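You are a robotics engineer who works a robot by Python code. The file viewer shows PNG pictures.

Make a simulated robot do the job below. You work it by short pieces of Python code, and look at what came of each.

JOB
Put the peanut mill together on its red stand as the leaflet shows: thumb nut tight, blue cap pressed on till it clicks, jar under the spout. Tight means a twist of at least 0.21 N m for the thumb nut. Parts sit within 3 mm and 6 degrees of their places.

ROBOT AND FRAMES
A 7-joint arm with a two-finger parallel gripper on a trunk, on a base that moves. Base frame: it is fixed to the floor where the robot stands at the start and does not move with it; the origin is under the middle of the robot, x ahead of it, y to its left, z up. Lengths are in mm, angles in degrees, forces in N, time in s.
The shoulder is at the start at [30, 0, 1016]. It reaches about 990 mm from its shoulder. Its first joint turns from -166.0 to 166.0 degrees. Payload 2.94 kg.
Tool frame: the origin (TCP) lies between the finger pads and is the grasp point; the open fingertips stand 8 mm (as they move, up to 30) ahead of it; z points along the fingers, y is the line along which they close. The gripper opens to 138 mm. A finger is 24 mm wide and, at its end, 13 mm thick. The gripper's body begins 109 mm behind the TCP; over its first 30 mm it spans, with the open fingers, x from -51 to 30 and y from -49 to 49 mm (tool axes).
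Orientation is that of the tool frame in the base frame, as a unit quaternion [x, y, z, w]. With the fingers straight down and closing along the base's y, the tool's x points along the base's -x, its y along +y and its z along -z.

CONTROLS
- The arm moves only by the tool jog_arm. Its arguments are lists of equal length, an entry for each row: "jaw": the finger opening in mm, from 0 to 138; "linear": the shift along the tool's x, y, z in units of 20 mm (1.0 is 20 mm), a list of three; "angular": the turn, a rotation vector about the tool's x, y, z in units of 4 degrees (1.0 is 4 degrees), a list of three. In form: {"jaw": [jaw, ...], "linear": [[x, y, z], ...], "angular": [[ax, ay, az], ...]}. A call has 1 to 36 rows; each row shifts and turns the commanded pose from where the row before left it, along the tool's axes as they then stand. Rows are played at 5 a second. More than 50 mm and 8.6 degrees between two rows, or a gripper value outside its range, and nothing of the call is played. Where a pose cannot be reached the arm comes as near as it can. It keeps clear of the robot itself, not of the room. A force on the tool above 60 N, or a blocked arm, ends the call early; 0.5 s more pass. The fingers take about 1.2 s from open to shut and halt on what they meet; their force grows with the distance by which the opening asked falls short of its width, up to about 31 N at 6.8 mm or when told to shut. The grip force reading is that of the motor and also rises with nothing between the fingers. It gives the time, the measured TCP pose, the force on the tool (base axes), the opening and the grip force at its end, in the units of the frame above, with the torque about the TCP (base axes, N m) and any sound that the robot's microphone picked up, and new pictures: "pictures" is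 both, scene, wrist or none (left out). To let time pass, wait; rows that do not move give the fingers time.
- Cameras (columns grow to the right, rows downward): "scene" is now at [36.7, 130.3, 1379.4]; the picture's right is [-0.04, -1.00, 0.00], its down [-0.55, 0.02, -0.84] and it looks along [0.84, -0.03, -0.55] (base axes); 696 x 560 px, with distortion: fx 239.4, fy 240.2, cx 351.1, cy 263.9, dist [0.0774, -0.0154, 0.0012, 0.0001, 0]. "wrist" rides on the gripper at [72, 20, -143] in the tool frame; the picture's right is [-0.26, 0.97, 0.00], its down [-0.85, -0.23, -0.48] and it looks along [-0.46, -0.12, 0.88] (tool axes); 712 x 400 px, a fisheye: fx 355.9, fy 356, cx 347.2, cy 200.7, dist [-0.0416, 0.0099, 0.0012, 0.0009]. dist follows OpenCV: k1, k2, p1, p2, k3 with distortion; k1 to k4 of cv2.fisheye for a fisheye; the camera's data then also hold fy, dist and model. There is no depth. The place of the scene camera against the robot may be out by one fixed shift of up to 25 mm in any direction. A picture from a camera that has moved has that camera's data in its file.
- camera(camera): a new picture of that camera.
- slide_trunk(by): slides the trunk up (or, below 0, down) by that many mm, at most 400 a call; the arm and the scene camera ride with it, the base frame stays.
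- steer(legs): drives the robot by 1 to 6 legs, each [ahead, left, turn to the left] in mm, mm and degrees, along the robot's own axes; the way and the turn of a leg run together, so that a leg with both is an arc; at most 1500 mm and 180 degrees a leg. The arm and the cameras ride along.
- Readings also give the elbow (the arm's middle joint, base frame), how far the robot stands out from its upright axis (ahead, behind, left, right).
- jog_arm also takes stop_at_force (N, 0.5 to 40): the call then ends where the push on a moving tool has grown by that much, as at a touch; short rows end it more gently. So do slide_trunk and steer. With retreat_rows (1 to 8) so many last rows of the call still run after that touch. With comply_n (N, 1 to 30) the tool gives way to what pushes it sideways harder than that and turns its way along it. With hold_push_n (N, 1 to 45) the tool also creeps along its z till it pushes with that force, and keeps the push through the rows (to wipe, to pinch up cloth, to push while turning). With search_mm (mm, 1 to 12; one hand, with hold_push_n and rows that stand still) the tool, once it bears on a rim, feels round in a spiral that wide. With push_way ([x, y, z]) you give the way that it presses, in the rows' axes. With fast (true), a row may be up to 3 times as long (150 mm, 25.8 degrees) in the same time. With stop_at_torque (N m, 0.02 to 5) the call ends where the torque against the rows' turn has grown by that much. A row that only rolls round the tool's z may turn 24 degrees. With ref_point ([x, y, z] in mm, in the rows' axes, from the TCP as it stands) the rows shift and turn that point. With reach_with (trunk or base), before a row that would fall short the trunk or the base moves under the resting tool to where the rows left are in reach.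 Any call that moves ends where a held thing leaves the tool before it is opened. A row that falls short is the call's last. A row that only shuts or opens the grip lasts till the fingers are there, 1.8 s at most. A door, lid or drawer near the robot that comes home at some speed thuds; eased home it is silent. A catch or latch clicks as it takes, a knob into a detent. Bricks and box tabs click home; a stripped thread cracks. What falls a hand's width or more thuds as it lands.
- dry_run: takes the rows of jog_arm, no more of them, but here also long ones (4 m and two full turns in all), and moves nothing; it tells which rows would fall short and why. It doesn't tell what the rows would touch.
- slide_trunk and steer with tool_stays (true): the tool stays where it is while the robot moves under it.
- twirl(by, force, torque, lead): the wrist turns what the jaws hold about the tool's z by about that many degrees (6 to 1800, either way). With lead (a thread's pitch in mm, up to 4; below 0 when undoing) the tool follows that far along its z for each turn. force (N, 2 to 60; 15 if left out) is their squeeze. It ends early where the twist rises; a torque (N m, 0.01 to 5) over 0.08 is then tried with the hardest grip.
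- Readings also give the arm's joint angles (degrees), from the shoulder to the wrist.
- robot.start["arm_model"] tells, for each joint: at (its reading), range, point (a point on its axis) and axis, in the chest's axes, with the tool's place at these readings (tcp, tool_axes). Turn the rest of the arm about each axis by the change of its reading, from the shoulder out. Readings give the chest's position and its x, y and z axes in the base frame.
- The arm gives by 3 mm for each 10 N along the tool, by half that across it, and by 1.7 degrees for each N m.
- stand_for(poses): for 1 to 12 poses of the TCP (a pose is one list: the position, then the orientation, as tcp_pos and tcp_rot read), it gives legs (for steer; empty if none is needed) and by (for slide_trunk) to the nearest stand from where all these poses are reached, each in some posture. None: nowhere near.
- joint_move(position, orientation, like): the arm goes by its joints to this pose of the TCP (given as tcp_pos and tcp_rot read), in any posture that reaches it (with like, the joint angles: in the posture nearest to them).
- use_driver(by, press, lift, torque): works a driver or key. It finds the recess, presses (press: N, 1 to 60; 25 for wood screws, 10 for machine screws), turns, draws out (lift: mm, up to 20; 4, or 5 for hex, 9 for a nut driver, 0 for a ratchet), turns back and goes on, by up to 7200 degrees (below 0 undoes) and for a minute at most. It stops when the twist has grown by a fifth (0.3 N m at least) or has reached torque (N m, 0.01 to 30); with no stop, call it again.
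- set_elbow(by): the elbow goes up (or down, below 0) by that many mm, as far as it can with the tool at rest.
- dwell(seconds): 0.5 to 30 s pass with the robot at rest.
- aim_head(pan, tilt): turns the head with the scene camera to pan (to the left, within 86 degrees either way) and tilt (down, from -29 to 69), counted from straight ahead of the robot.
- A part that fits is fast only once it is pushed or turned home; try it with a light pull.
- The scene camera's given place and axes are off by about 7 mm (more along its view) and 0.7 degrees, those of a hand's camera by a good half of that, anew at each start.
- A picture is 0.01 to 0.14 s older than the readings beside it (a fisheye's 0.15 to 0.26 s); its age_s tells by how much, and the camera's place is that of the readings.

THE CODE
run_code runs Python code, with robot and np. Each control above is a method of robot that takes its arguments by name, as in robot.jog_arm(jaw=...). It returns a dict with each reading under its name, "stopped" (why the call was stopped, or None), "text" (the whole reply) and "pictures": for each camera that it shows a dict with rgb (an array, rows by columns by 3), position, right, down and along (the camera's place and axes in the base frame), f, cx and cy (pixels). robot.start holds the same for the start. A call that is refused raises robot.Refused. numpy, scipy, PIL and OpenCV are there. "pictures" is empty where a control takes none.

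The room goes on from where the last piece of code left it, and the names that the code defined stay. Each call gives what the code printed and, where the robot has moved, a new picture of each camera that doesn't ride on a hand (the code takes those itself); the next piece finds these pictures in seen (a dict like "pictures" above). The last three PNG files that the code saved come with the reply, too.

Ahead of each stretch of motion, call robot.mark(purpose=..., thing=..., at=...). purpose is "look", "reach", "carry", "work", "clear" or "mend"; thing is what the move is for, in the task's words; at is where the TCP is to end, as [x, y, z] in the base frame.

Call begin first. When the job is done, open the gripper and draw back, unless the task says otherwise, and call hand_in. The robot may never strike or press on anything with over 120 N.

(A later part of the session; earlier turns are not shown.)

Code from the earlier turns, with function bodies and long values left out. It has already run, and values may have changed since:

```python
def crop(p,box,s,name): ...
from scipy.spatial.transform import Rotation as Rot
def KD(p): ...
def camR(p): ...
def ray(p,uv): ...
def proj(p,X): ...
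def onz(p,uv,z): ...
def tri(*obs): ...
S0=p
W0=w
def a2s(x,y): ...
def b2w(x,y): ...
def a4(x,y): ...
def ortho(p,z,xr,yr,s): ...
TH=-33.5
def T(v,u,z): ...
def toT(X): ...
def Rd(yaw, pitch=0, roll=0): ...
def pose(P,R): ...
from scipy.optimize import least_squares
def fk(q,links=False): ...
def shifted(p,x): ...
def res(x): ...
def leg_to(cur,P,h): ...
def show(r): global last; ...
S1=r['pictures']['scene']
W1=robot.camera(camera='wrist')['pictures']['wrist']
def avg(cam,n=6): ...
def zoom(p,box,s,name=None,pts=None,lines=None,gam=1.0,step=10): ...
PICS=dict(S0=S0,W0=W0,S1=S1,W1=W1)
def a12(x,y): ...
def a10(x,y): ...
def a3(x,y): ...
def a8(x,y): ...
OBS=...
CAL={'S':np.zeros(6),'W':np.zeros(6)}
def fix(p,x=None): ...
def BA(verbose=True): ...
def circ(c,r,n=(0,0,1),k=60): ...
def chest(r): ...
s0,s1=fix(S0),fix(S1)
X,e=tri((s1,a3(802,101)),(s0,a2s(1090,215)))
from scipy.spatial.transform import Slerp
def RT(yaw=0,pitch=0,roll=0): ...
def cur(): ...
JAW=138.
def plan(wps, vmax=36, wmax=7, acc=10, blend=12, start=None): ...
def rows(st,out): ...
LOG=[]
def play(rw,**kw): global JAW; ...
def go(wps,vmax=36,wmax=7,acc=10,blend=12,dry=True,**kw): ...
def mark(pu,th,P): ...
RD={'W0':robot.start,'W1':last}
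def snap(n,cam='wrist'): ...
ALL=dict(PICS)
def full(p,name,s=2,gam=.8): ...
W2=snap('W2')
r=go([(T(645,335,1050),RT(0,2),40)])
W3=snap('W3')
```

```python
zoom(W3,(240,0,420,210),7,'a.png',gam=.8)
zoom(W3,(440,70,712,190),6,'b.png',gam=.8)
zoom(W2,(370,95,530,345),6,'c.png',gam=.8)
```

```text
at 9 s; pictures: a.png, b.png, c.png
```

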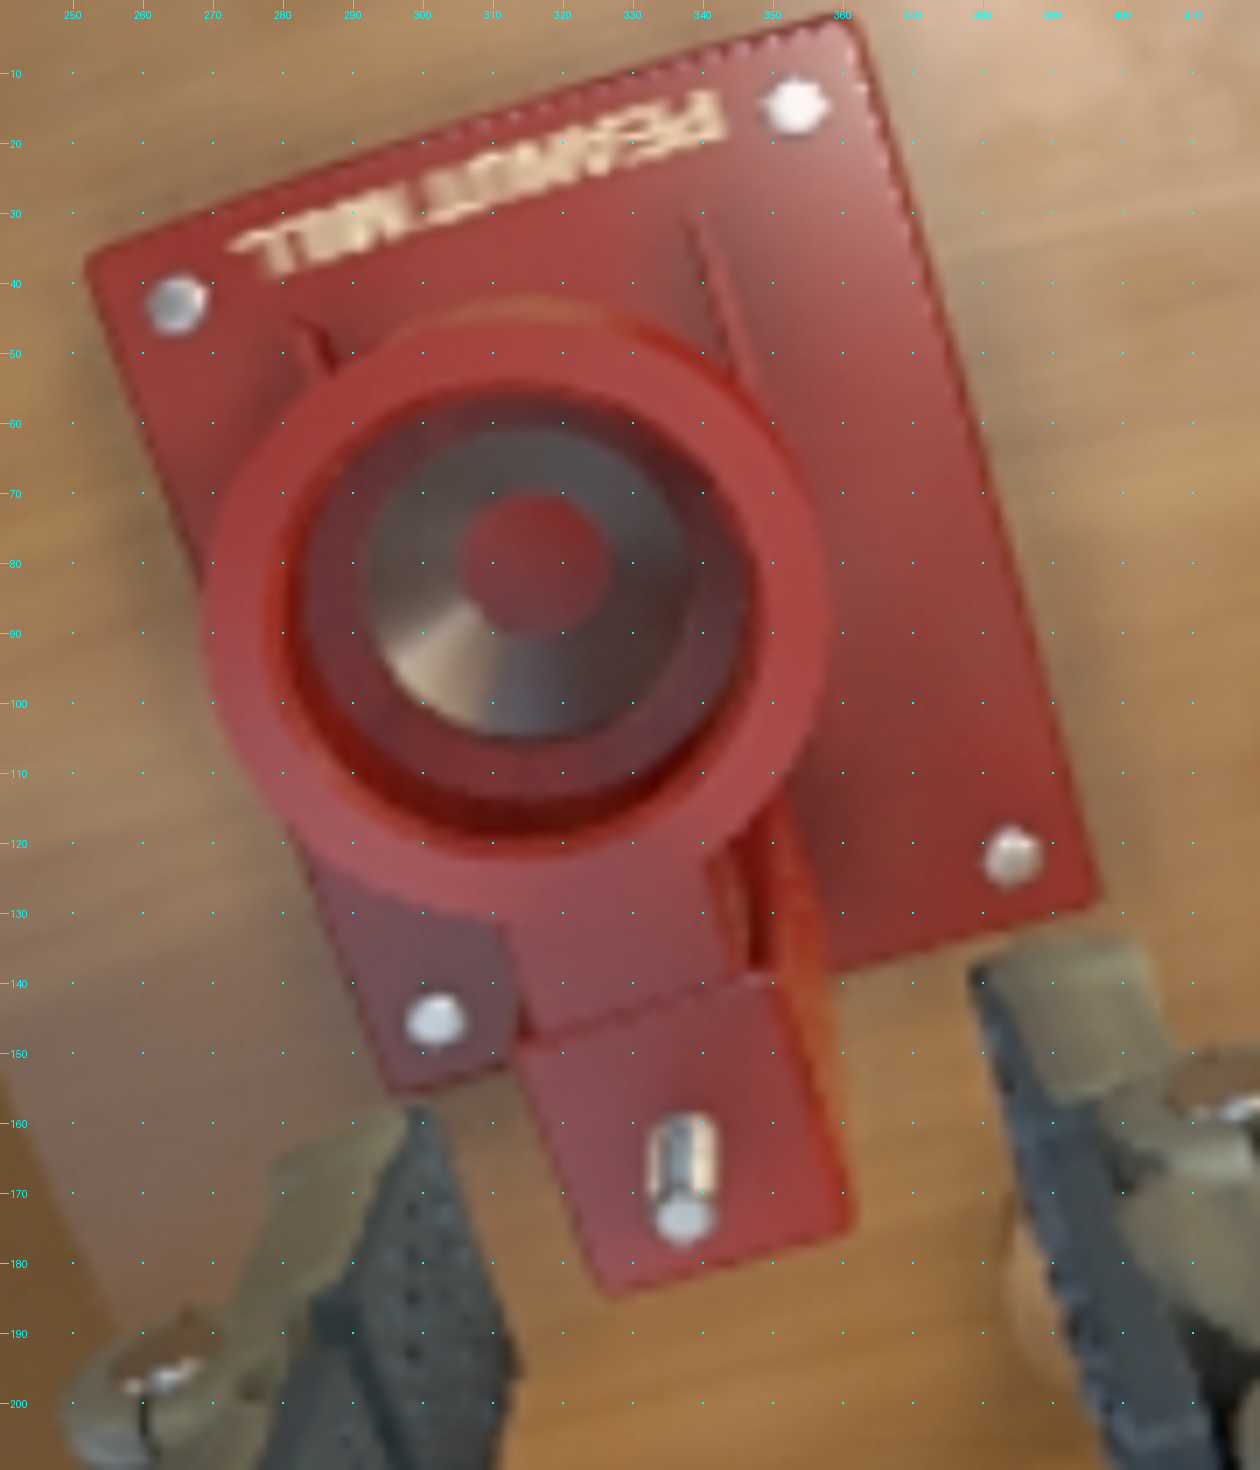

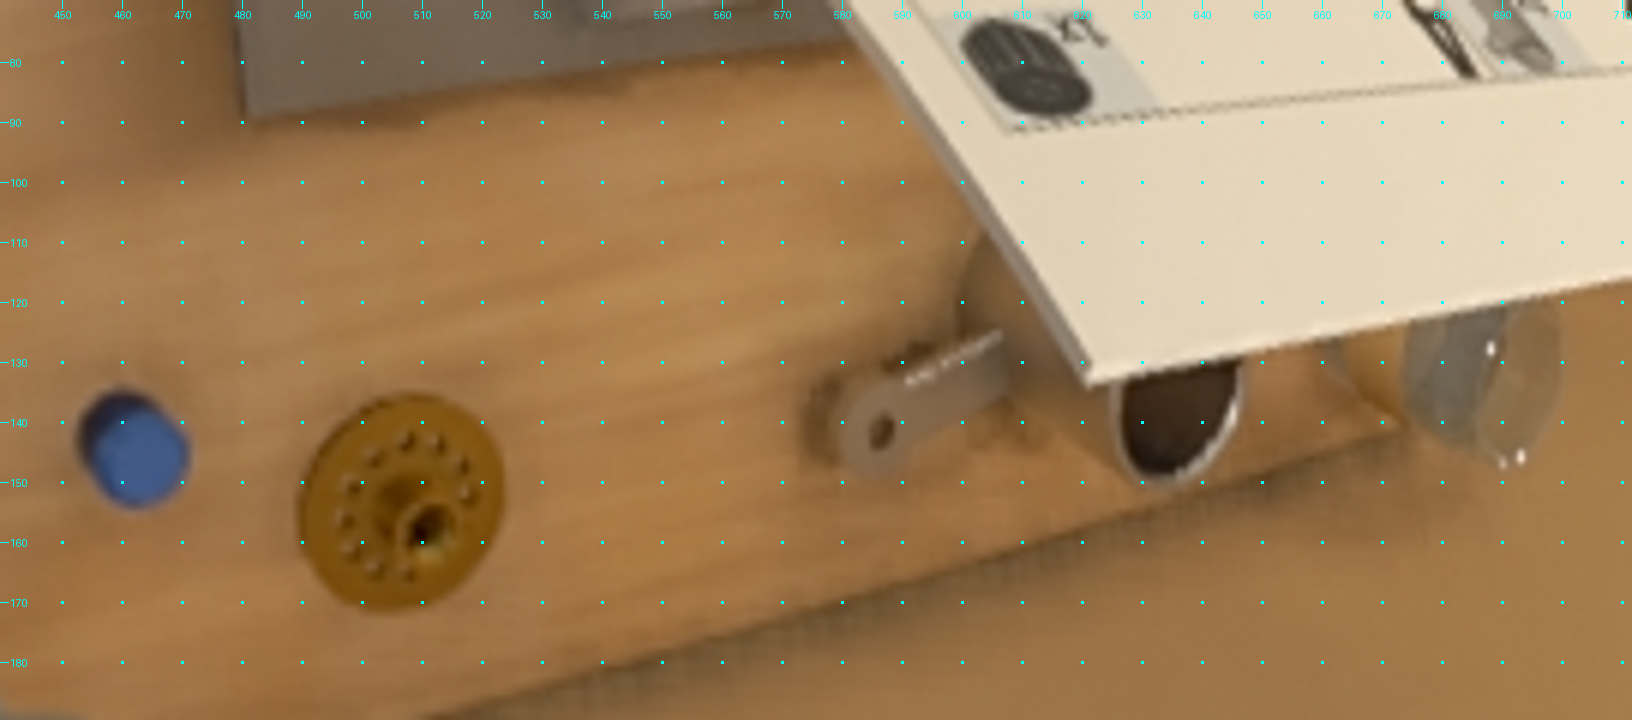

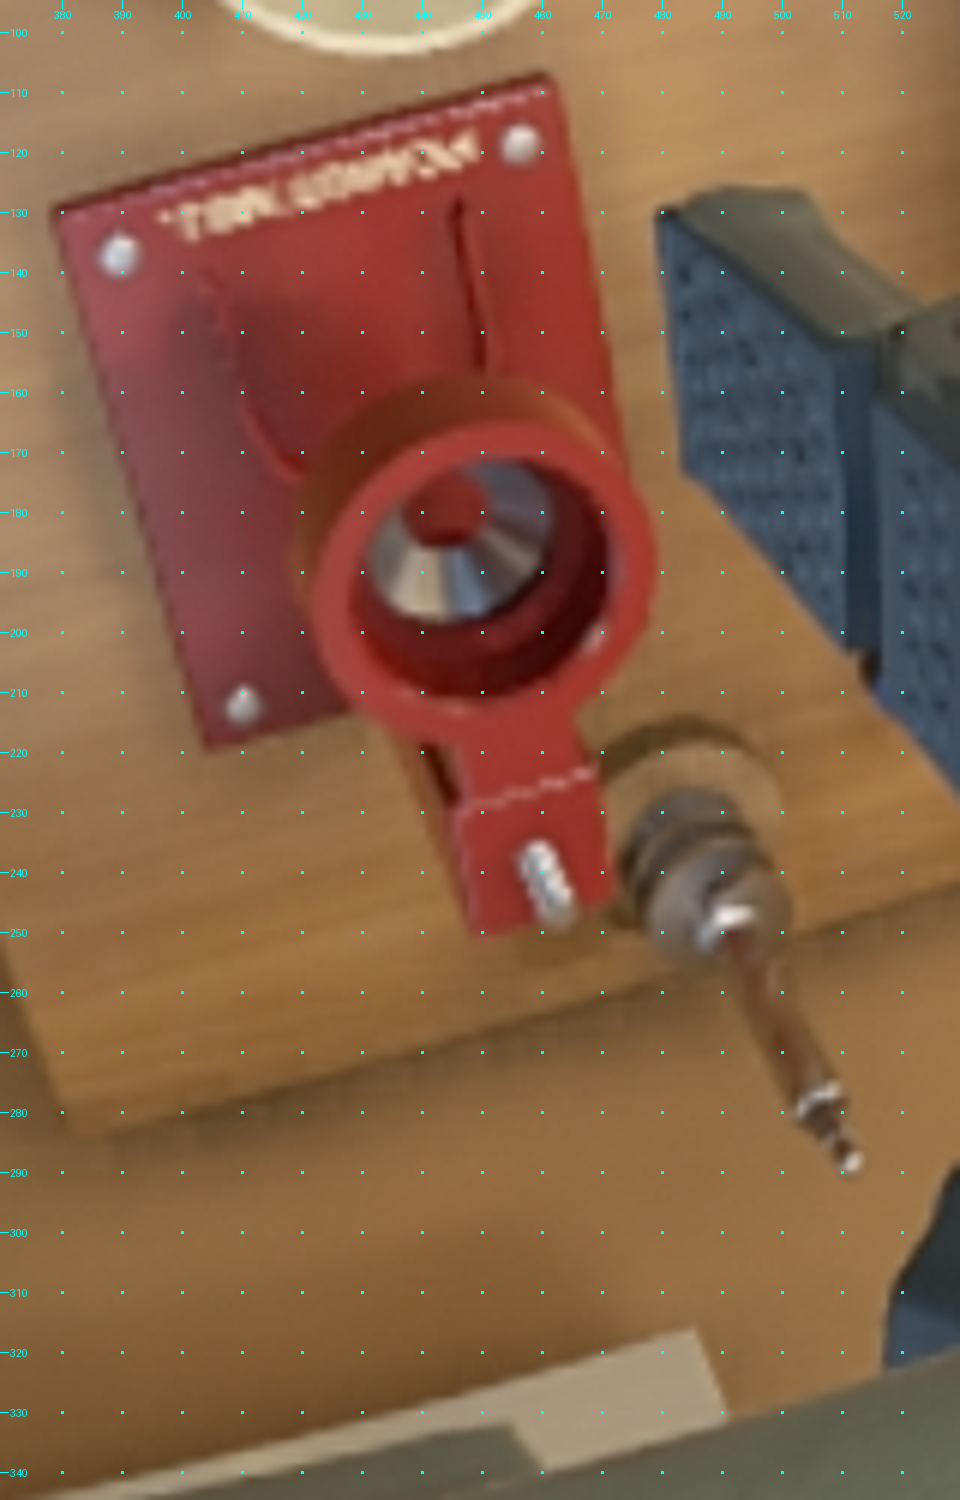

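```python
PICS.update(W2=W2,W3=W3)
def add(k,**d):
    PICS[k]=ALL[k]
    for n,uv in d.items(): OBS.setdefault(n,{})[k]=uv
add('W3',sFR=(264.9,43),sFL=(353.3,14.7),sBL=(384.2,121.9),sBR=(301.9,145.2),ring=(313.2,88.2),stud=(337.3,162.8),studtop=(337.3,173.7),cap=(463.1,146.1),lTR=(621.3,133.7),disc=(506.5,153.6),lug=(586.5,141.6),foot=(480.7,89.3),casing=b2w(795,583),spout=(316.1,80.4))
add('W2',sFR=(389.5,137),sFL=(456.1,118.6),sBR=(410,212),ring=(450.4,191.8),stud=(459,237.3),studtop=(462.8,246.8),shafttop=(511.5,288.3),casing=(485.3,315.8),lTR=b2w(1264,465),lBR=b2w(1058,115),lBL=b2w(1374,90),tFR=b2w(579,50),hop=b2w(868,124),spout=(443.6,179.3),nut=b2w(1334,20),crank=b2w(1198,23))
add('S0',disc=a12(168,432),casing=(423,235));add('S1',casing=(396.8,251.8));add('W1',lug=b2w(1299,477))
del OBS['legFR']
for k in ('W0','W1','W2','W3'):
    r_=RD[k];w_=ALL[k];R=Rot.from_quat(r_['tcp_rot']);c,C=chest(r_);P,Rt=fk(r_['joint angles'])
    print(R.inv().apply(w_['position']-r_['tcp_pos']),np.degrees((R.inv()*Rot.from_matrix(camR(w_))).as_rotvec()),C@P+c-r_['tcp_pos'])
PT=BA()
for k,obs in (('W1',[((210.5,198.5),12),((228.5,235),-12),((479,129.5),12),((483,173),-12)]),('W3',[((300.8,157.7),12),((314,195),-12),((378,138),12)])):
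    R=Rot.from_quat(RD[k]['tcp_rot']);w_=fix(ALL[k]);o=R.inv().apply(w_['position']-RD[k]['tcp_pos'])
    for uv,x in obs:
        d=R.inv().apply(ray(w_,uv));print(k,o+d*(x-o[0])/d[0])
```

```text
[  74.51   19.61 -142.89] [-19.86 -25.76 102.79] [-1.53  0.52  0.46]
[  74.01   17.71 -143.7 ] [-19.81 -25.95 102.72] [-0.69 -0.37  1.08]
[  73.61   18.36 -142.6 ] [-19.98 -26.06 102.83] [-1.09 -0.18  0.46]
[  73.18   19.04 -142.1 ] [-19.77 -26.09 102.8 ] [ 0.73 -0.82 -0.64]
{'S': array([ 7.92, 15.5 ,  3.62, -0.27, -0.75, -0.21]), 'W': array([ 0.9 , -0.83, -1.19, -0.47, -0.11,  0.06])} 34.404269114124645 [3.78 3.75 3.02 0.22 0.24 0.2  1.62 1.93 2.38 0.17 0.17 0.16]
sFR [572.   257.47 787.62] {'W1': 0.8, 'W0': 0.7, 'S1': 0.8, 'S0': 0.5, 'W3': 0.7, 'W2': 0.3}
sBR [706.41 259.44 786.65] {'W1': 0.5, 'W0': 0.5, 'S0': 0.5, 'W3': 0.6, 'W2': 0.7}
sFL [570.24 361.49 787.1 ] {'W0': 0.4, 'S1': 0.9, 'W3': 0.4, 'W2': 0.5}
sBL [704.75 364.24 783.73] {'S1': 0.5, 'S0': 0.1, 'W3': 0.4}
hop [469.61 335.03 844.73] {'S1': 0.8, 'S0': 0.7, 'W1': 0.9, 'W2': 0.1}
ring [619.83 311.23 902.21] {'S1': 0.0, 'S0': 0.7, 'W1': 0.5, 'W3': 0.8, 'W2': 0.4}
stud [689.68 312.34 905.79] {'S1': 0.7, 'S0': 0.5, 'W1': 0.8, 'W3': 0.7, 'W2': 0.6}
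studtop [690.9  312.45 925.16] {'S1': 0.4, 'S0': 0.1, 'W3': 0.7, 'W2': 0.6}
cap [758.67 456.11 787.35] {'S1': 0.6, 'S0': 0.5, 'W3': 0.3}
shafttop [790.41 378.88 931.14] {'S1': 0.5, 'S0': 0.5, 'W2': 0.5}
burrtop [788.18 378.84 832.31] {'S1': 0.5, 'S0': 0.7}
lTL [ 668.93  920.63 1034.47] {'S1': 0.6, 'S0': 0.5}
lTR [ 652.47  497.57 1038.21] {'S1': 0.3, 'S0': 0.3, 'W3': 0.4, 'W2': 0.4}
lBR [502.51 501.94 776.31] {'S1': 0.3, 'S0': 1.2, 'W1': 0.6, 'W2': 0.7}
lBL [516.45 924.73 775.58] {'S1': 0.4, 'S0': 1.0, 'W2': 0.9}
nut [442.51 851.77 784.81] {'S1': 0.8, 'S0': 0.5, 'W0': 0.9, 'W2': 0.7}
crank [441.93 661.42 779.99] {'S1': 0.5, 'S0': 0.8, 'W0': 1.4, 'W1': 1.9, 'W2': 0.6}
tFR [372.43 168.61 772.74] {'S1': 0.7, 'S0': 0.9, 'W0': 0.3, 'W1': 1.2, 'W2': 0.8}
tFL [360.75 914.17 775.29] {'S1': 0.9, 'S0': 1.5}
disc [789.91 521.43 775.  ] {'W3': 0.4, 'S0': 0.4}
lug [794.67 656.99 784.79] {'W3': 0.3, 'W1': 0.1}
casing [834.74 335.64 931.61] {'W3': 0.8, 'W2': 0.7, 'S0': 0.8, 'S1': 0.3}
spout [620.   310.97 866.41] {'W3': 0.6, 'W2': 0.3}
W1 [ 12.   -74.13  13.04]
W1 [-12.   -73.97  12.84]
W1 [12.   68.36 15.1 ]
W1 [-12.    67.76  14.88]
W3 [ 12.   -23.48  35.17]
W3 [-12.   -23.64  35.76]
W3 [12.   19.38 34.79]
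at 9 s; pictures: none, as the robot has not moved
```

```python
NOMP=np.array([73.7,18.8,-142.8]);NOMR=Rot.from_rotvec(np.radians([-19.85,-25.97,102.79]))
def toolpose(p,r_):
    R1=Rot.from_quat(r_['tcp_rot']);R2=Rot.from_matrix(camR(p))*NOMR.inv();R=Rot.concatenate([R1,R2]).mean()
    return (np.array(r_['tcp_pos'])+p['position']-R.apply(NOMP))/2,R
def mkcam(P,R,p=W1):
    q=dict(p);q['position']=np.array(P)+R.apply(NOMP);q['right'],q['down'],q['along']=(R*NOMR).as_matrix().T;return q
def raw(k): return mkcam(*toolpose(ALL[k],RD[k]),ALL[k]) if k[0]=='W' else ALL[k]
FING=[((210.5,198.5),(11.7,-69,8)),((228.5,235),(-11.7,-69,8)),((479,129.5),(11.7,69,8)),((483,173),(-11.7,69,8))]
DEL={}
from scipy.sparse import lil_matrix
def BA(verbose=True):
    names=[n for n in OBS if len(OBS[n])>1];pn=list(PICS);RW={k:raw(k) for k in pn};TC=mkcam([0,0,0],Rot.identity())
    X0=np.array([tri(*[(fix(RW[k]),uv) for k,uv in OBS[n].items()])[0] for n in names])
    IDX={k:[j for j,n in enumerate(names) if k in OBS[n]] for k in pn};UV={k:np.array([OBS[names[j]][k] for j in IDX[k]]) for k in pn}
    sg=np.array([[.5,.5,.5,.07,.07,.07] if k[0]=='W' else [1,1,1,.1,.1,.1] for k in pn])
    sc=[names.index(n) for n in('sFR','sFL','sBL','sBR')]
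    def f(x):
        d=x[12:12+6*len(pn)].reshape(-1,6);X=x[12+6*len(pn):].reshape(-1,3);o=[]
        for i,k in enumerate(pn):
            if IDX[k]:o.append(((proj(fix(RW[k],(x[:6] if k[0]=='S' else x[6:12])+d[i]),X[IDX[k]])-UV[k])/.45).ravel())
        o.append((proj(fix(TC,x[6:12]),[b for a,b in FING])-[a for a,b in FING]).ravel()/.8)
        o.append(np.diff(X[sc,2])/.1)
        return np.r_[np.concatenate(o),x[:3]/15,x[3:6]/.5,x[6:9]/2.5,x[9:12]/.35,(d/sg).ravel()]
    so=least_squares(f,np.r_[CAL['S'],CAL['W'],np.array([DEL.get(k,np.zeros(6)) for k in pn]).ravel(),X0.ravel()],loss='soft_l1',f_scale=2,ftol=1e-5)
    CAL['S']=so.x[:6];CAL['W']=so.x[6:12];X=so.x[12+6*len(pn):].reshape(-1,3)
    for i,k in enumerate(pn):DEL[k]=so.x[12+6*i:18+6*i]
    print(CAL,round(so.cost,1),'cam in tool',fix(TC)['position'])
    P={n:X[i] for i,n in enumerate(names)}
    for n in (names if verbose is True else verbose): print(n,toT(P[n]),{k:round(float(np.linalg.norm(proj(cam(k),P[n])-uv)),1) for k,uv in OBS[n].items()})
    return P
def cam(k): return fix(raw(k),CAL[k[0]]+DEL.get(k,0))
def tcam(k): return fix(mkcam([0,0,0],Rot.identity(),ALL[k]))
PT=BA()
w3=cam('W3');zt=772
def dia(p,a,b,z): return np.linalg.norm(onz(p,a,z)-onz(p,b,z))
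zr=PT['ring'][2]
print('ring outer',dia(w3,(268.3,88),(358.2,88),zr),'inner top',dia(w3,(277.5,88),(349.5,88),zr),'ledge outer',[dia(w3,(283,85),(347,85),zr-h) for h in(10,20)])
print('disc d',dia(w3,(504,172),(509,135),775),'boss top',[toT(onz(w3,(510.5,158),z)) for z in (785,790,795)],'boss d',dia(w3,(510,163),(511,153),790))
print('housing top',[toT(onz(w3,(635.5,135.5),z)) for z in (820,835,850)],'jar top',[toT(onz(w3,(692,132),z)) for z in (810,825,840)])
print('foot',toT(onz(w3,(480.7,89.3),776)),'back edge',toT(onz(w3,[(672,141),(520,188),(310,242)],772)))
```

```text
{'S': array([ 4.95, 14.16,  5.18, -0.06, -0.59, -0.08]), 'W': array([ 2.64,  0.94, -2.25, -0.61, -0.03,  0.23])} 37.4 cam in tool [  73.24   21.41 -145.23]
sFR [574.4  259.75 790.16] {'W1': 0.2, 'W0': 0.5, 'S1': 0.3, 'S0': 0.0, 'W3': 0.2, 'W2': 0.1}
sBR [708.33 261.42 790.14] {'W1': 0.1, 'W0': 0.4, 'S0': 0.6, 'W3': 0.2, 'W2': 0.4}
sFL [572.71 363.57 790.15] {'W0': 0.4, 'S1': 0.4, 'W3': 0.2, 'W2': 0.3}
sBL [705.76 365.97 790.14] {'S1': 0.2, 'S0': 0.7, 'W3': 0.2}
hop [472.08 337.27 847.41] {'S1': 0.3, 'S0': 0.4, 'W1': 0.3, 'W2': 0.1}
ring [621.67 313.07 905.21] {'S1': 0.5, 'S0': 0.3, 'W1': 0.1, 'W3': 0.2, 'W2': 0.0}
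stud [691.37 314.03 908.98] {'S1': 0.2, 'S0': 0.3, 'W1': 0.2, 'W3': 0.1, 'W2': 0.3}
studtop [692.37 314.1  928.65] {'S1': 0.3, 'S0': 0.4, 'W3': 0.1, 'W2': 0.2}
cap [760.58 457.45 791.9 ] {'S1': 0.2, 'S0': 0.1, 'W3': 0.1}
shafttop [791.39 380.01 935.29] {'S1': 0.1, 'S0': 0.1, 'W2': 0.1}
burrtop [789.57 380.   836.62] {'S1': 0.3, 'S0': 0.3}
lTL [ 669.22  918.45 1039.69] {'S1': 0.0, 'S0': 0.0}
lTR [ 654.14  498.57 1041.52] {'S1': 0.1, 'S0': 0.3, 'W3': 0.1, 'W2': 0.2}
lBR [505.39 503.73 779.73] {'S1': 0.2, 'S0': 0.6, 'W1': 0.3, 'W2': 0.6}
lBL [519.38 923.8  781.39] {'S1': 0.4, 'S0': 0.9, 'W2': 0.7}
nut [445.79 851.74 789.93] {'S1': 0.4, 'S0': 0.3, 'W0': 0.3, 'W2': 0.4}
crank [445.19 662.78 783.98] {'S1': 0.0, 'S0': 0.5, 'W0': 1.0, 'W1': 1.7, 'W2': 0.6}
tFR [374.92 171.47 774.43] {'S1': 0.2, 'S0': 0.4, 'W0': 0.2, 'W1': 0.3, 'W2': 0.5}
tFL [364.42 913.48 781.01] {'S1': 0.3, 'S0': 0.8}
disc [791.98 522.62 779.71] {'W3': 0.0, 'S0': 0.0}
lug [797.53 658.32 788.88] {'W3': 0.0, 'W1': 0.0}
casing [835.63 336.91 935.69] {'W3': 0.4, 'W2': 0.3, 'S0': 0.4, 'S1': 0.5}
spout [621.93 312.89 869.7 ] {'W3': 0.1, 'W2': 0.2}
ring outer 75.02977631684932 inner top 59.96559225799109 ledge outer [np.float64(54.919653781456006), np.float64(56.75180671286244)]
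disc d 56.23846074740543 boss top [array([797.18, 526.23, 785.  ]), array([794.37, 524.14, 790.  ]), array([791.56, 522.06, 795.  ])] boss d 14.88972603649385
housing top [array([788.96, 738.54, 820.  ]), array([780.06, 723.21, 835.  ]), array([771.17, 707.88, 850.  ])] jar top [array([815.77, 918.73, 810.  ]), array([806.06, 896.78, 825.  ]), array([796.36, 874.82, 840.  ])]
foot [696.07 496.52 776.  ] back edge [[847.72 903.1  772.  ]
 [858.19 545.78 772.  ]
 [864.55 218.79 772.  ]]
at 9 s; pictures: none, as the robot has not moved
```

```python
def clear_leaf(r_):
    c,C=chest(r_);P,Rt,pts=fk(r_['joint angles'],True);pw=pts@C.T+c
    A=np.r_[np.linspace(pw[4],pw[5],40)];E=np.linspace(PT['lTR'],PT['lTL'],80)
    return np.linalg.norm(A[:,None]-E[None],axis=2).min()-42
Rg=RT(0,4)
r=go([(T(772,440,1005),Rg,34),(T(787.5,522.6,855),Rg,32)],blend=20)
print(clear_leaf(r),r['chest position'])
W4=snap('W4');full(W4,'a.png')
```

```text
stop: None | vuz [789.66 521.82 853.6 ] ypr [ 0.    4.31 -0.02] F [-1.03 -0.08  0.2 ] M [ 0.   -0.02 -0.02] w 32.7 0.1 q [-10.6, 67.5, 0.7, 52.8, -1.6, 55.4, 10.0]
   joints allow a turn about the tool's z of [180.0, -200.0]
87.40039632466824 [297.5, 301.7, 1165.5]
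at 12 s; pictures: scene, a.png
```

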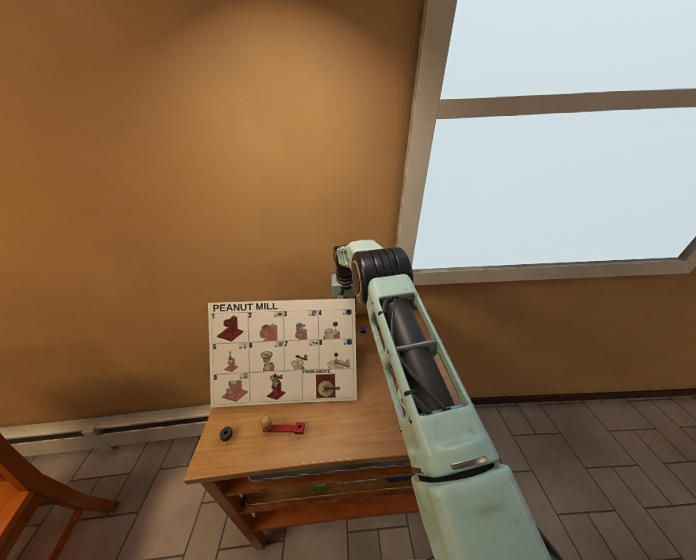

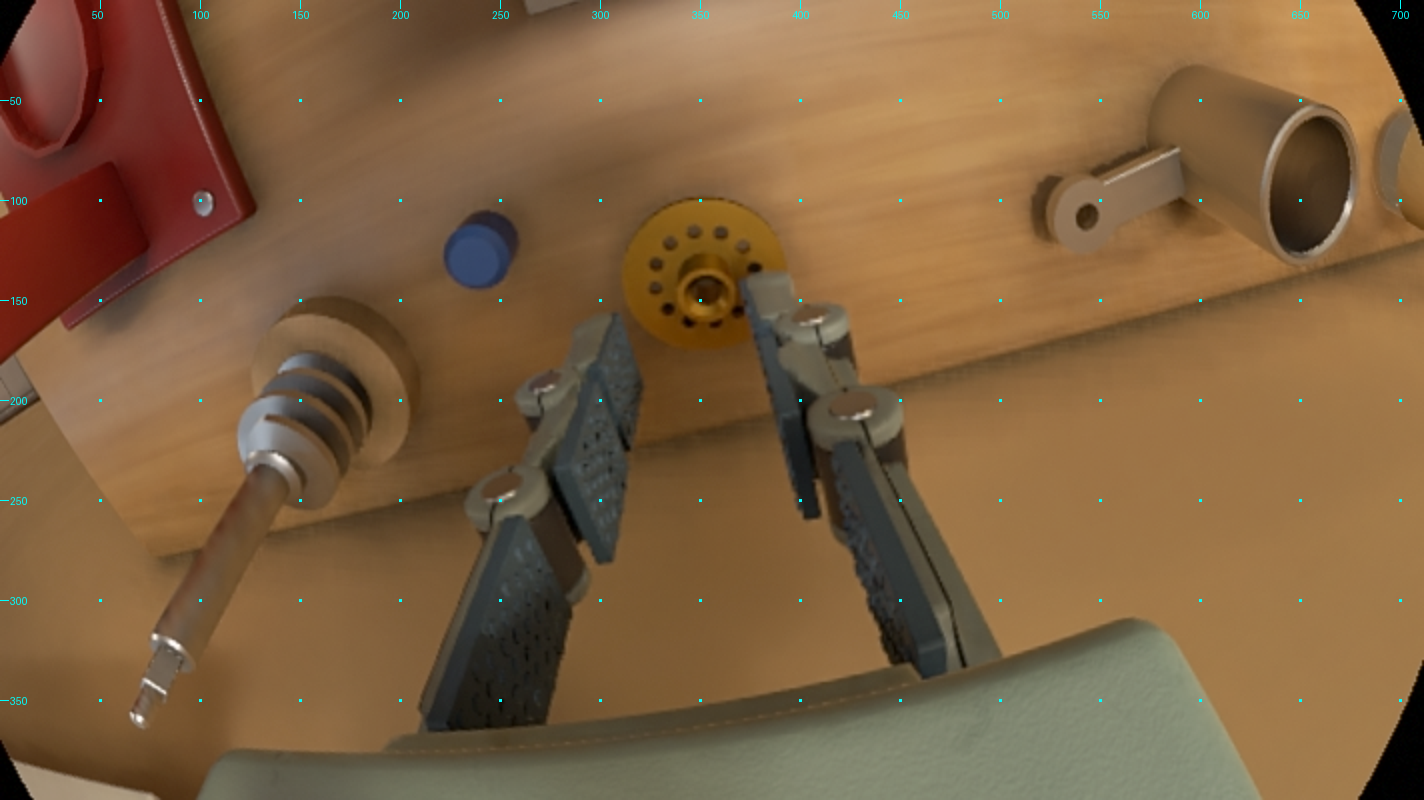

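```python
zoom(W4,(210,85,410,210),7,'a.png',gam=.8)
zoom(W4,(505,20,712,145),7,'b.png',gam=.8)
zoom(W4,(50,85,220,375),5,'c.png',gam=.8)
```

```text
at 12 s; pictures: a.png, b.png, c.png
```

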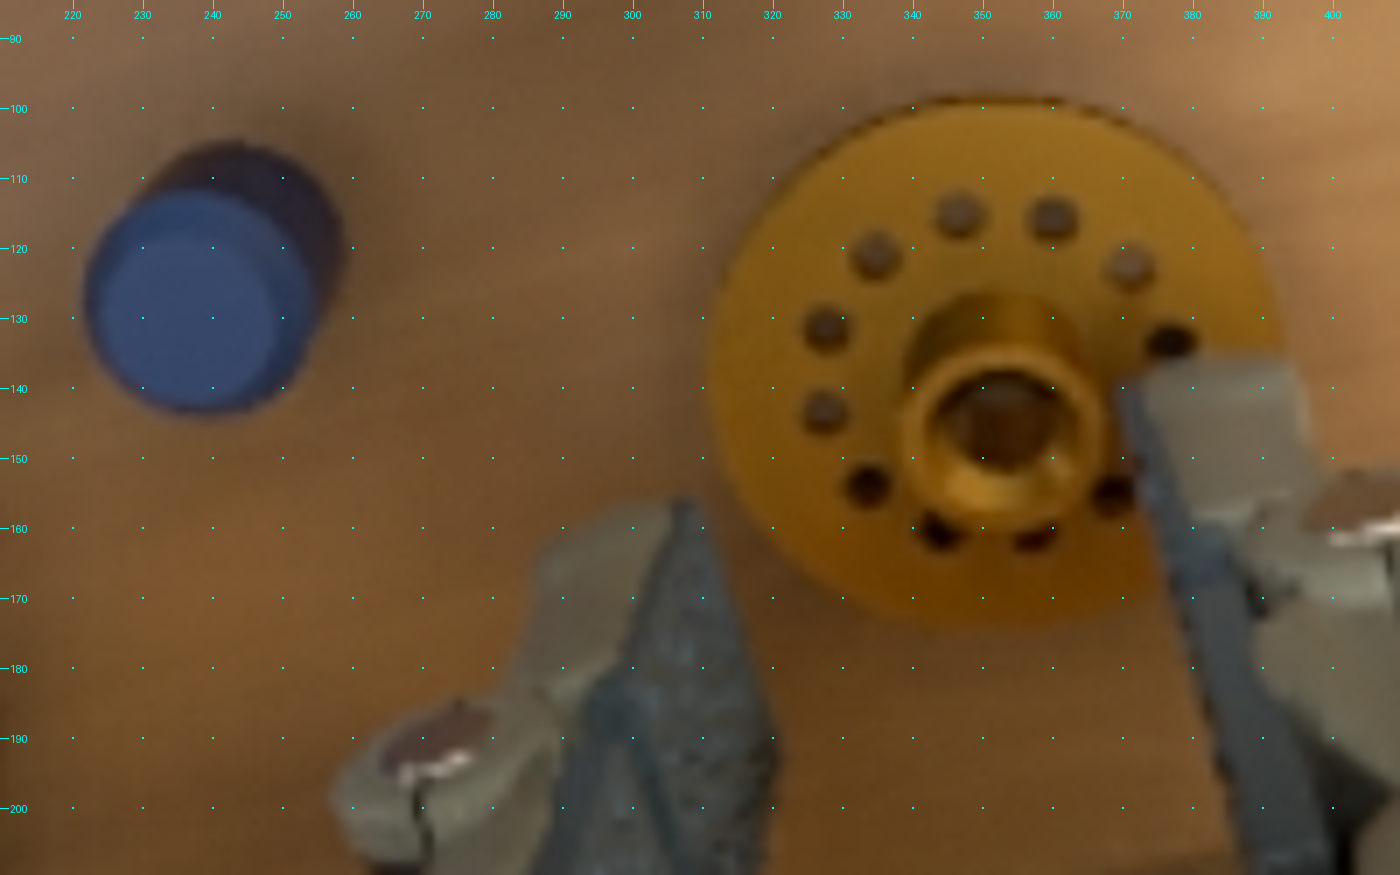

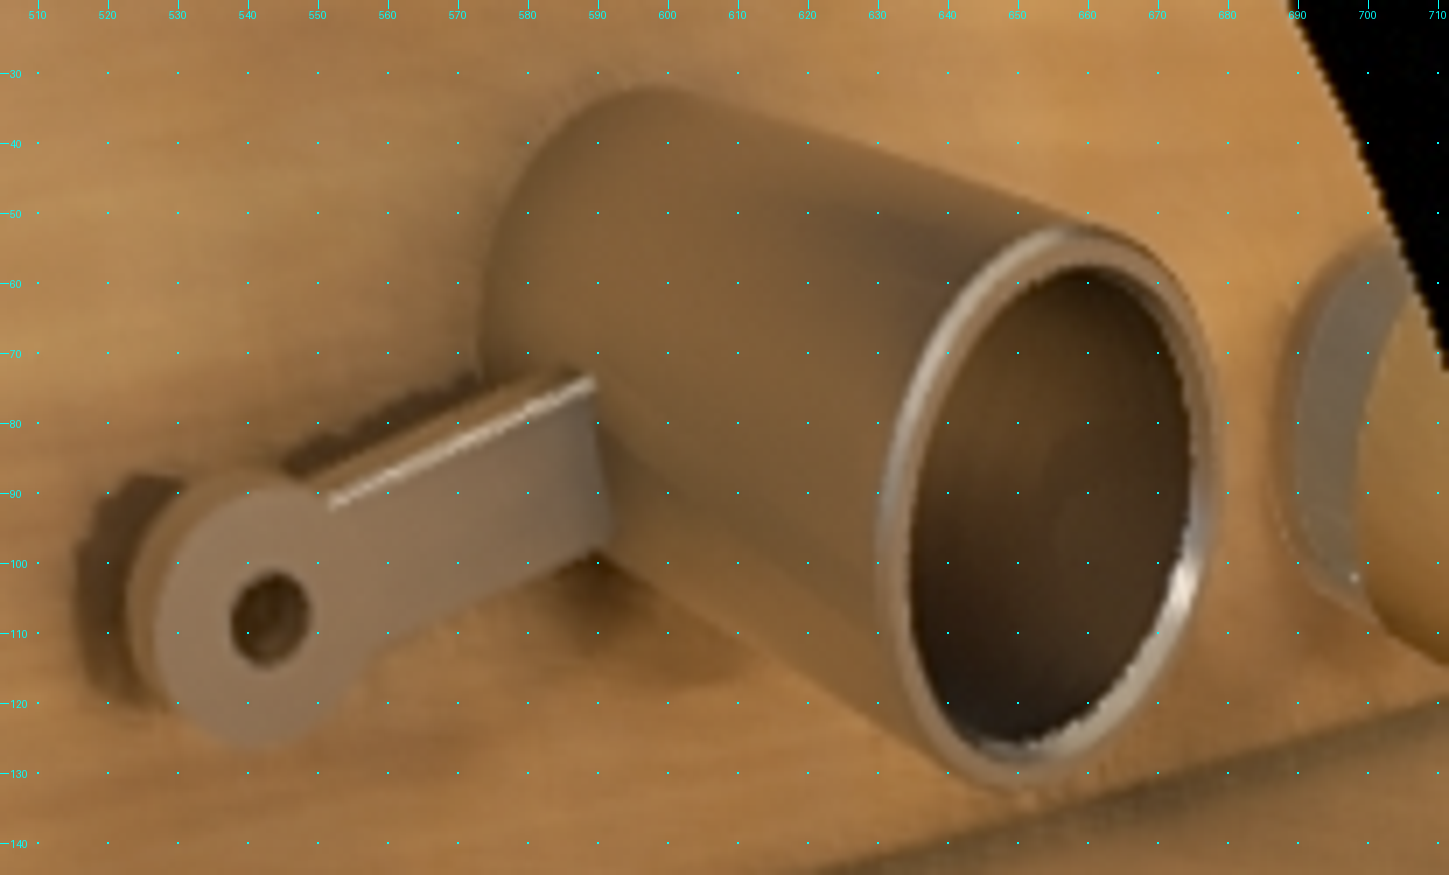

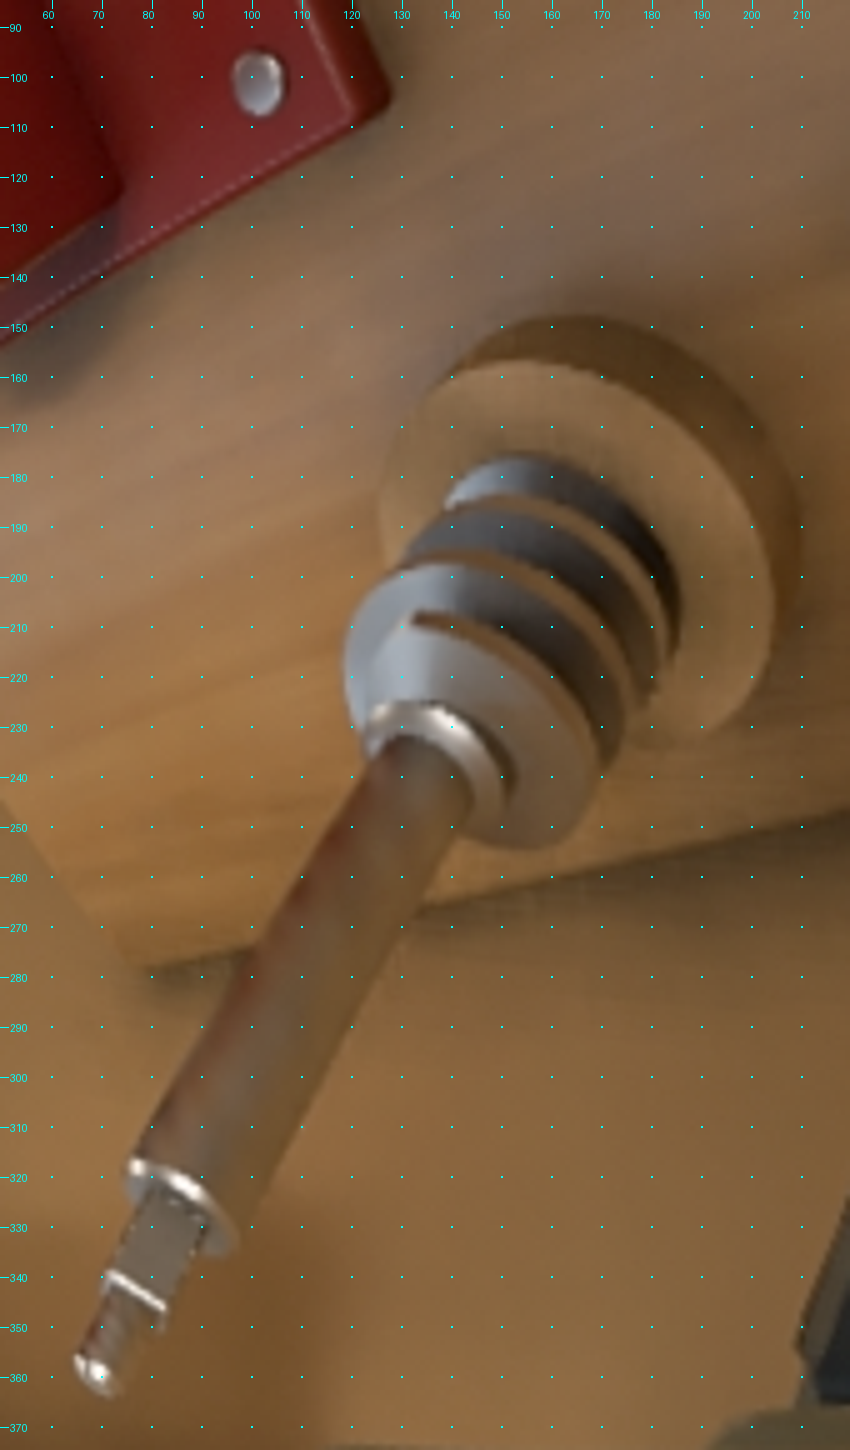

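```python
add('W4',sBL=(101.4,101.3),cap=(236.7,130.3),disc=(351.6,138.4),boss=(352.8,147),lug=(543.2,107.9),shafttop=(68.8,359.8),htop=(656,92.8))
add('W3',boss=(510.6,157.8),htop=(636,135.5))
PT=BA(['sBL','ring','stud','studtop','cap','disc','boss','lug','shafttop','htop'])
def fitc(obs,z0,fixz=False,fixr=None):
    X=np.concatenate([onz(p,np.array(uv,float),z0) for p,uv in obs]);c=X.mean(0);r0=fixr or np.linalg.norm(X-c,axis=1).mean()
    def f(x):
        z=z0 if fixz else x[2];X=np.concatenate([onz(p,np.array(uv,float),z) for p,uv in obs])
        return np.r_[np.linalg.norm(X[:,:2]-x[:2],axis=1)-(fixr or x[3]),(x[2]-z0)*1e-3,(x[3]-r0)*1e-3]
    s=least_squares(f,[c[0],c[1],z0,r0]);print('circle',toT(s.x[:3]),'dia',round(2*s.x[3],2),'rms',round(float(np.sqrt(np.mean(s.fun**2))),2));return s.x[:3],s.x[3]
w3,w4=cam('W3'),cam('W4')
fitc([(w4,[(310.3,138),(352,99.3),(352,174.3),(393,132),(322,111),(383,112),(322,164),(370,171)]),(w3,[(489.3,156),(523.7,152),(509,135.5),(504,172),(495,142),(518,165)])],780)
fitc([(w4,[(338.2,147),(367.5,147),(352.8,133.6),(352.8,160.5)])],PT['boss'][2],True)
fitc([(w4,[(341.5,147),(364,147),(352.8,137),(352.8,157.3)])],PT['boss'][2],True)
print('housing')
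fitc([(w4,[(629.8,98),(657,51.5),(678.5,86),(650,132.3),(638,66),(672,114),(634,122),(672,60)]),(w3,[(624.8,138),(632,151),(647,133),(642,146)])],845)
fitc([(w4,[(573.5,70),(577,50),(586,37),(598,32),(590,99)])],777,True)
fitc([(w4,[(527,108),(543,89),(541,126.5),(555,119),(531,96)])],PT['lug'][2],True)
tc=tcam('W4')
for uv,x in [((309,156),11.7),((321,193),-11.7),((369,139.5),11.7)]:
    d=ray(tc,uv);print(tc['position']+d*(x-tc['position'][0])/d[0])
def truetool(k):
    c=cam(k);t=tcam(k);R=Rot.from_matrix(camR(c)@camR(t).T);return c['position']-R.apply(t['position']),R
P,R=truetool('W4');print(toT(P),R.inv().apply(PT['boss']-P))
```

```text
{'S': array([ 4.08, 13.57,  2.95, -0.09, -0.62,  0.02]), 'W': array([ 2.56,  0.98, -2.36, -0.59, -0.01,  0.31])} 44.4 cam in tool [  73.27   21.34 -145.35]
sBL [707.33 367.65 787.49] {'S1': 0.1, 'S0': 0.5, 'W3': 0.9, 'W4': 0.5}
ring [622.8  313.64 903.9 ] {'S1': 0.4, 'S0': 0.2, 'W1': 0.0, 'W3': 0.2, 'W2': 0.0}
stud [692.87 314.51 907.66] {'S1': 0.3, 'S0': 0.3, 'W1': 0.3, 'W3': 0.1, 'W2': 0.3}
studtop [693.9  314.56 927.34] {'S1': 0.3, 'S0': 0.4, 'W3': 0.1, 'W2': 0.2}
cap [763.96 459.1  788.91] {'S1': 0.1, 'S0': 0.0, 'W3': 0.4, 'W4': 0.2}
disc [796.59 525.74 774.93] {'W3': 0.2, 'S0': 0.2, 'W4': 0.1}
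boss [796.81 526.02 788.54] {'W4': 0.1, 'W3': 0.2}
lug [799.54 659.65 788.19] {'W3': 0.4, 'W1': 0.2, 'W4': 0.2}
shafttop [793.18 380.65 934.53] {'S1': 0.2, 'S0': 0.0, 'W2': 0.1, 'W4': 0.1}
htop [775.83 715.02 845.94] {'W4': 0.0, 'W3': 0.0}
circle [796.68 525.92 775.45] dia 55.11 rms 0.19
circle [797.06 526.   788.54] dia 18.6 rms 0.05
circle [797.04 525.94 788.54] dia 14.16 rms 0.01
housing
circle [776.27 716.45 844.82] dia 50.85 rms 0.62
circle [779.65 722.41 777.  ] dia 54.36 rms 0.05
circle [799.57 659.84 788.19] dia 27.8 rms 0.15
[ 11.7  -16.22  28.86]
[-11.7  -16.93  30.08]
[11.7  16.48 30.  ]
[789.05 521.69 853.53] [-2.86  4.42 65.38]
at 12 s; pictures: none, as the robot has not moved
```

```python
P,R=cur()
mark('reach','brass disc',P+R.apply([-2.3,4.4,45]))
r=go([(P+R.apply([-2.3,4.4,25]),None,32),(P+R.apply([-2.3,4.4,45]),None,32)],vmax=10,acc=6,blend=3,stop_at_force=4)
W5=snap('W5');zoom(W5,(260,100,440,240),7,'a.png',gam=.7);full(W5,'b.png');print(clear_leaf(r))
```

```text
stop: stopped in row 7: the force on the tool changed by as much as was asked; the commanded pose now lies on the row's line, as far along as the tool got | vuz [793.09 527.33 814.5 ] ypr [0.11 4.39 0.12] F [-0.11  0.17  0.3 ] M [-0.02  0.02  0.  ] w 32.7 0.1 q [-11.1, 72.9, 0.7, 48.4, -1.6, 54.3, 10.3]
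   joints allow a turn about the tool's z of [180.0, -200.0]
   stopped in row 7 the force on the tool changed by as much as was asked; the commanded pose now lies on the row's line, as far along as the tool got
57.72020474713774
at 14 s; pictures: scene, a.png, b.png
```

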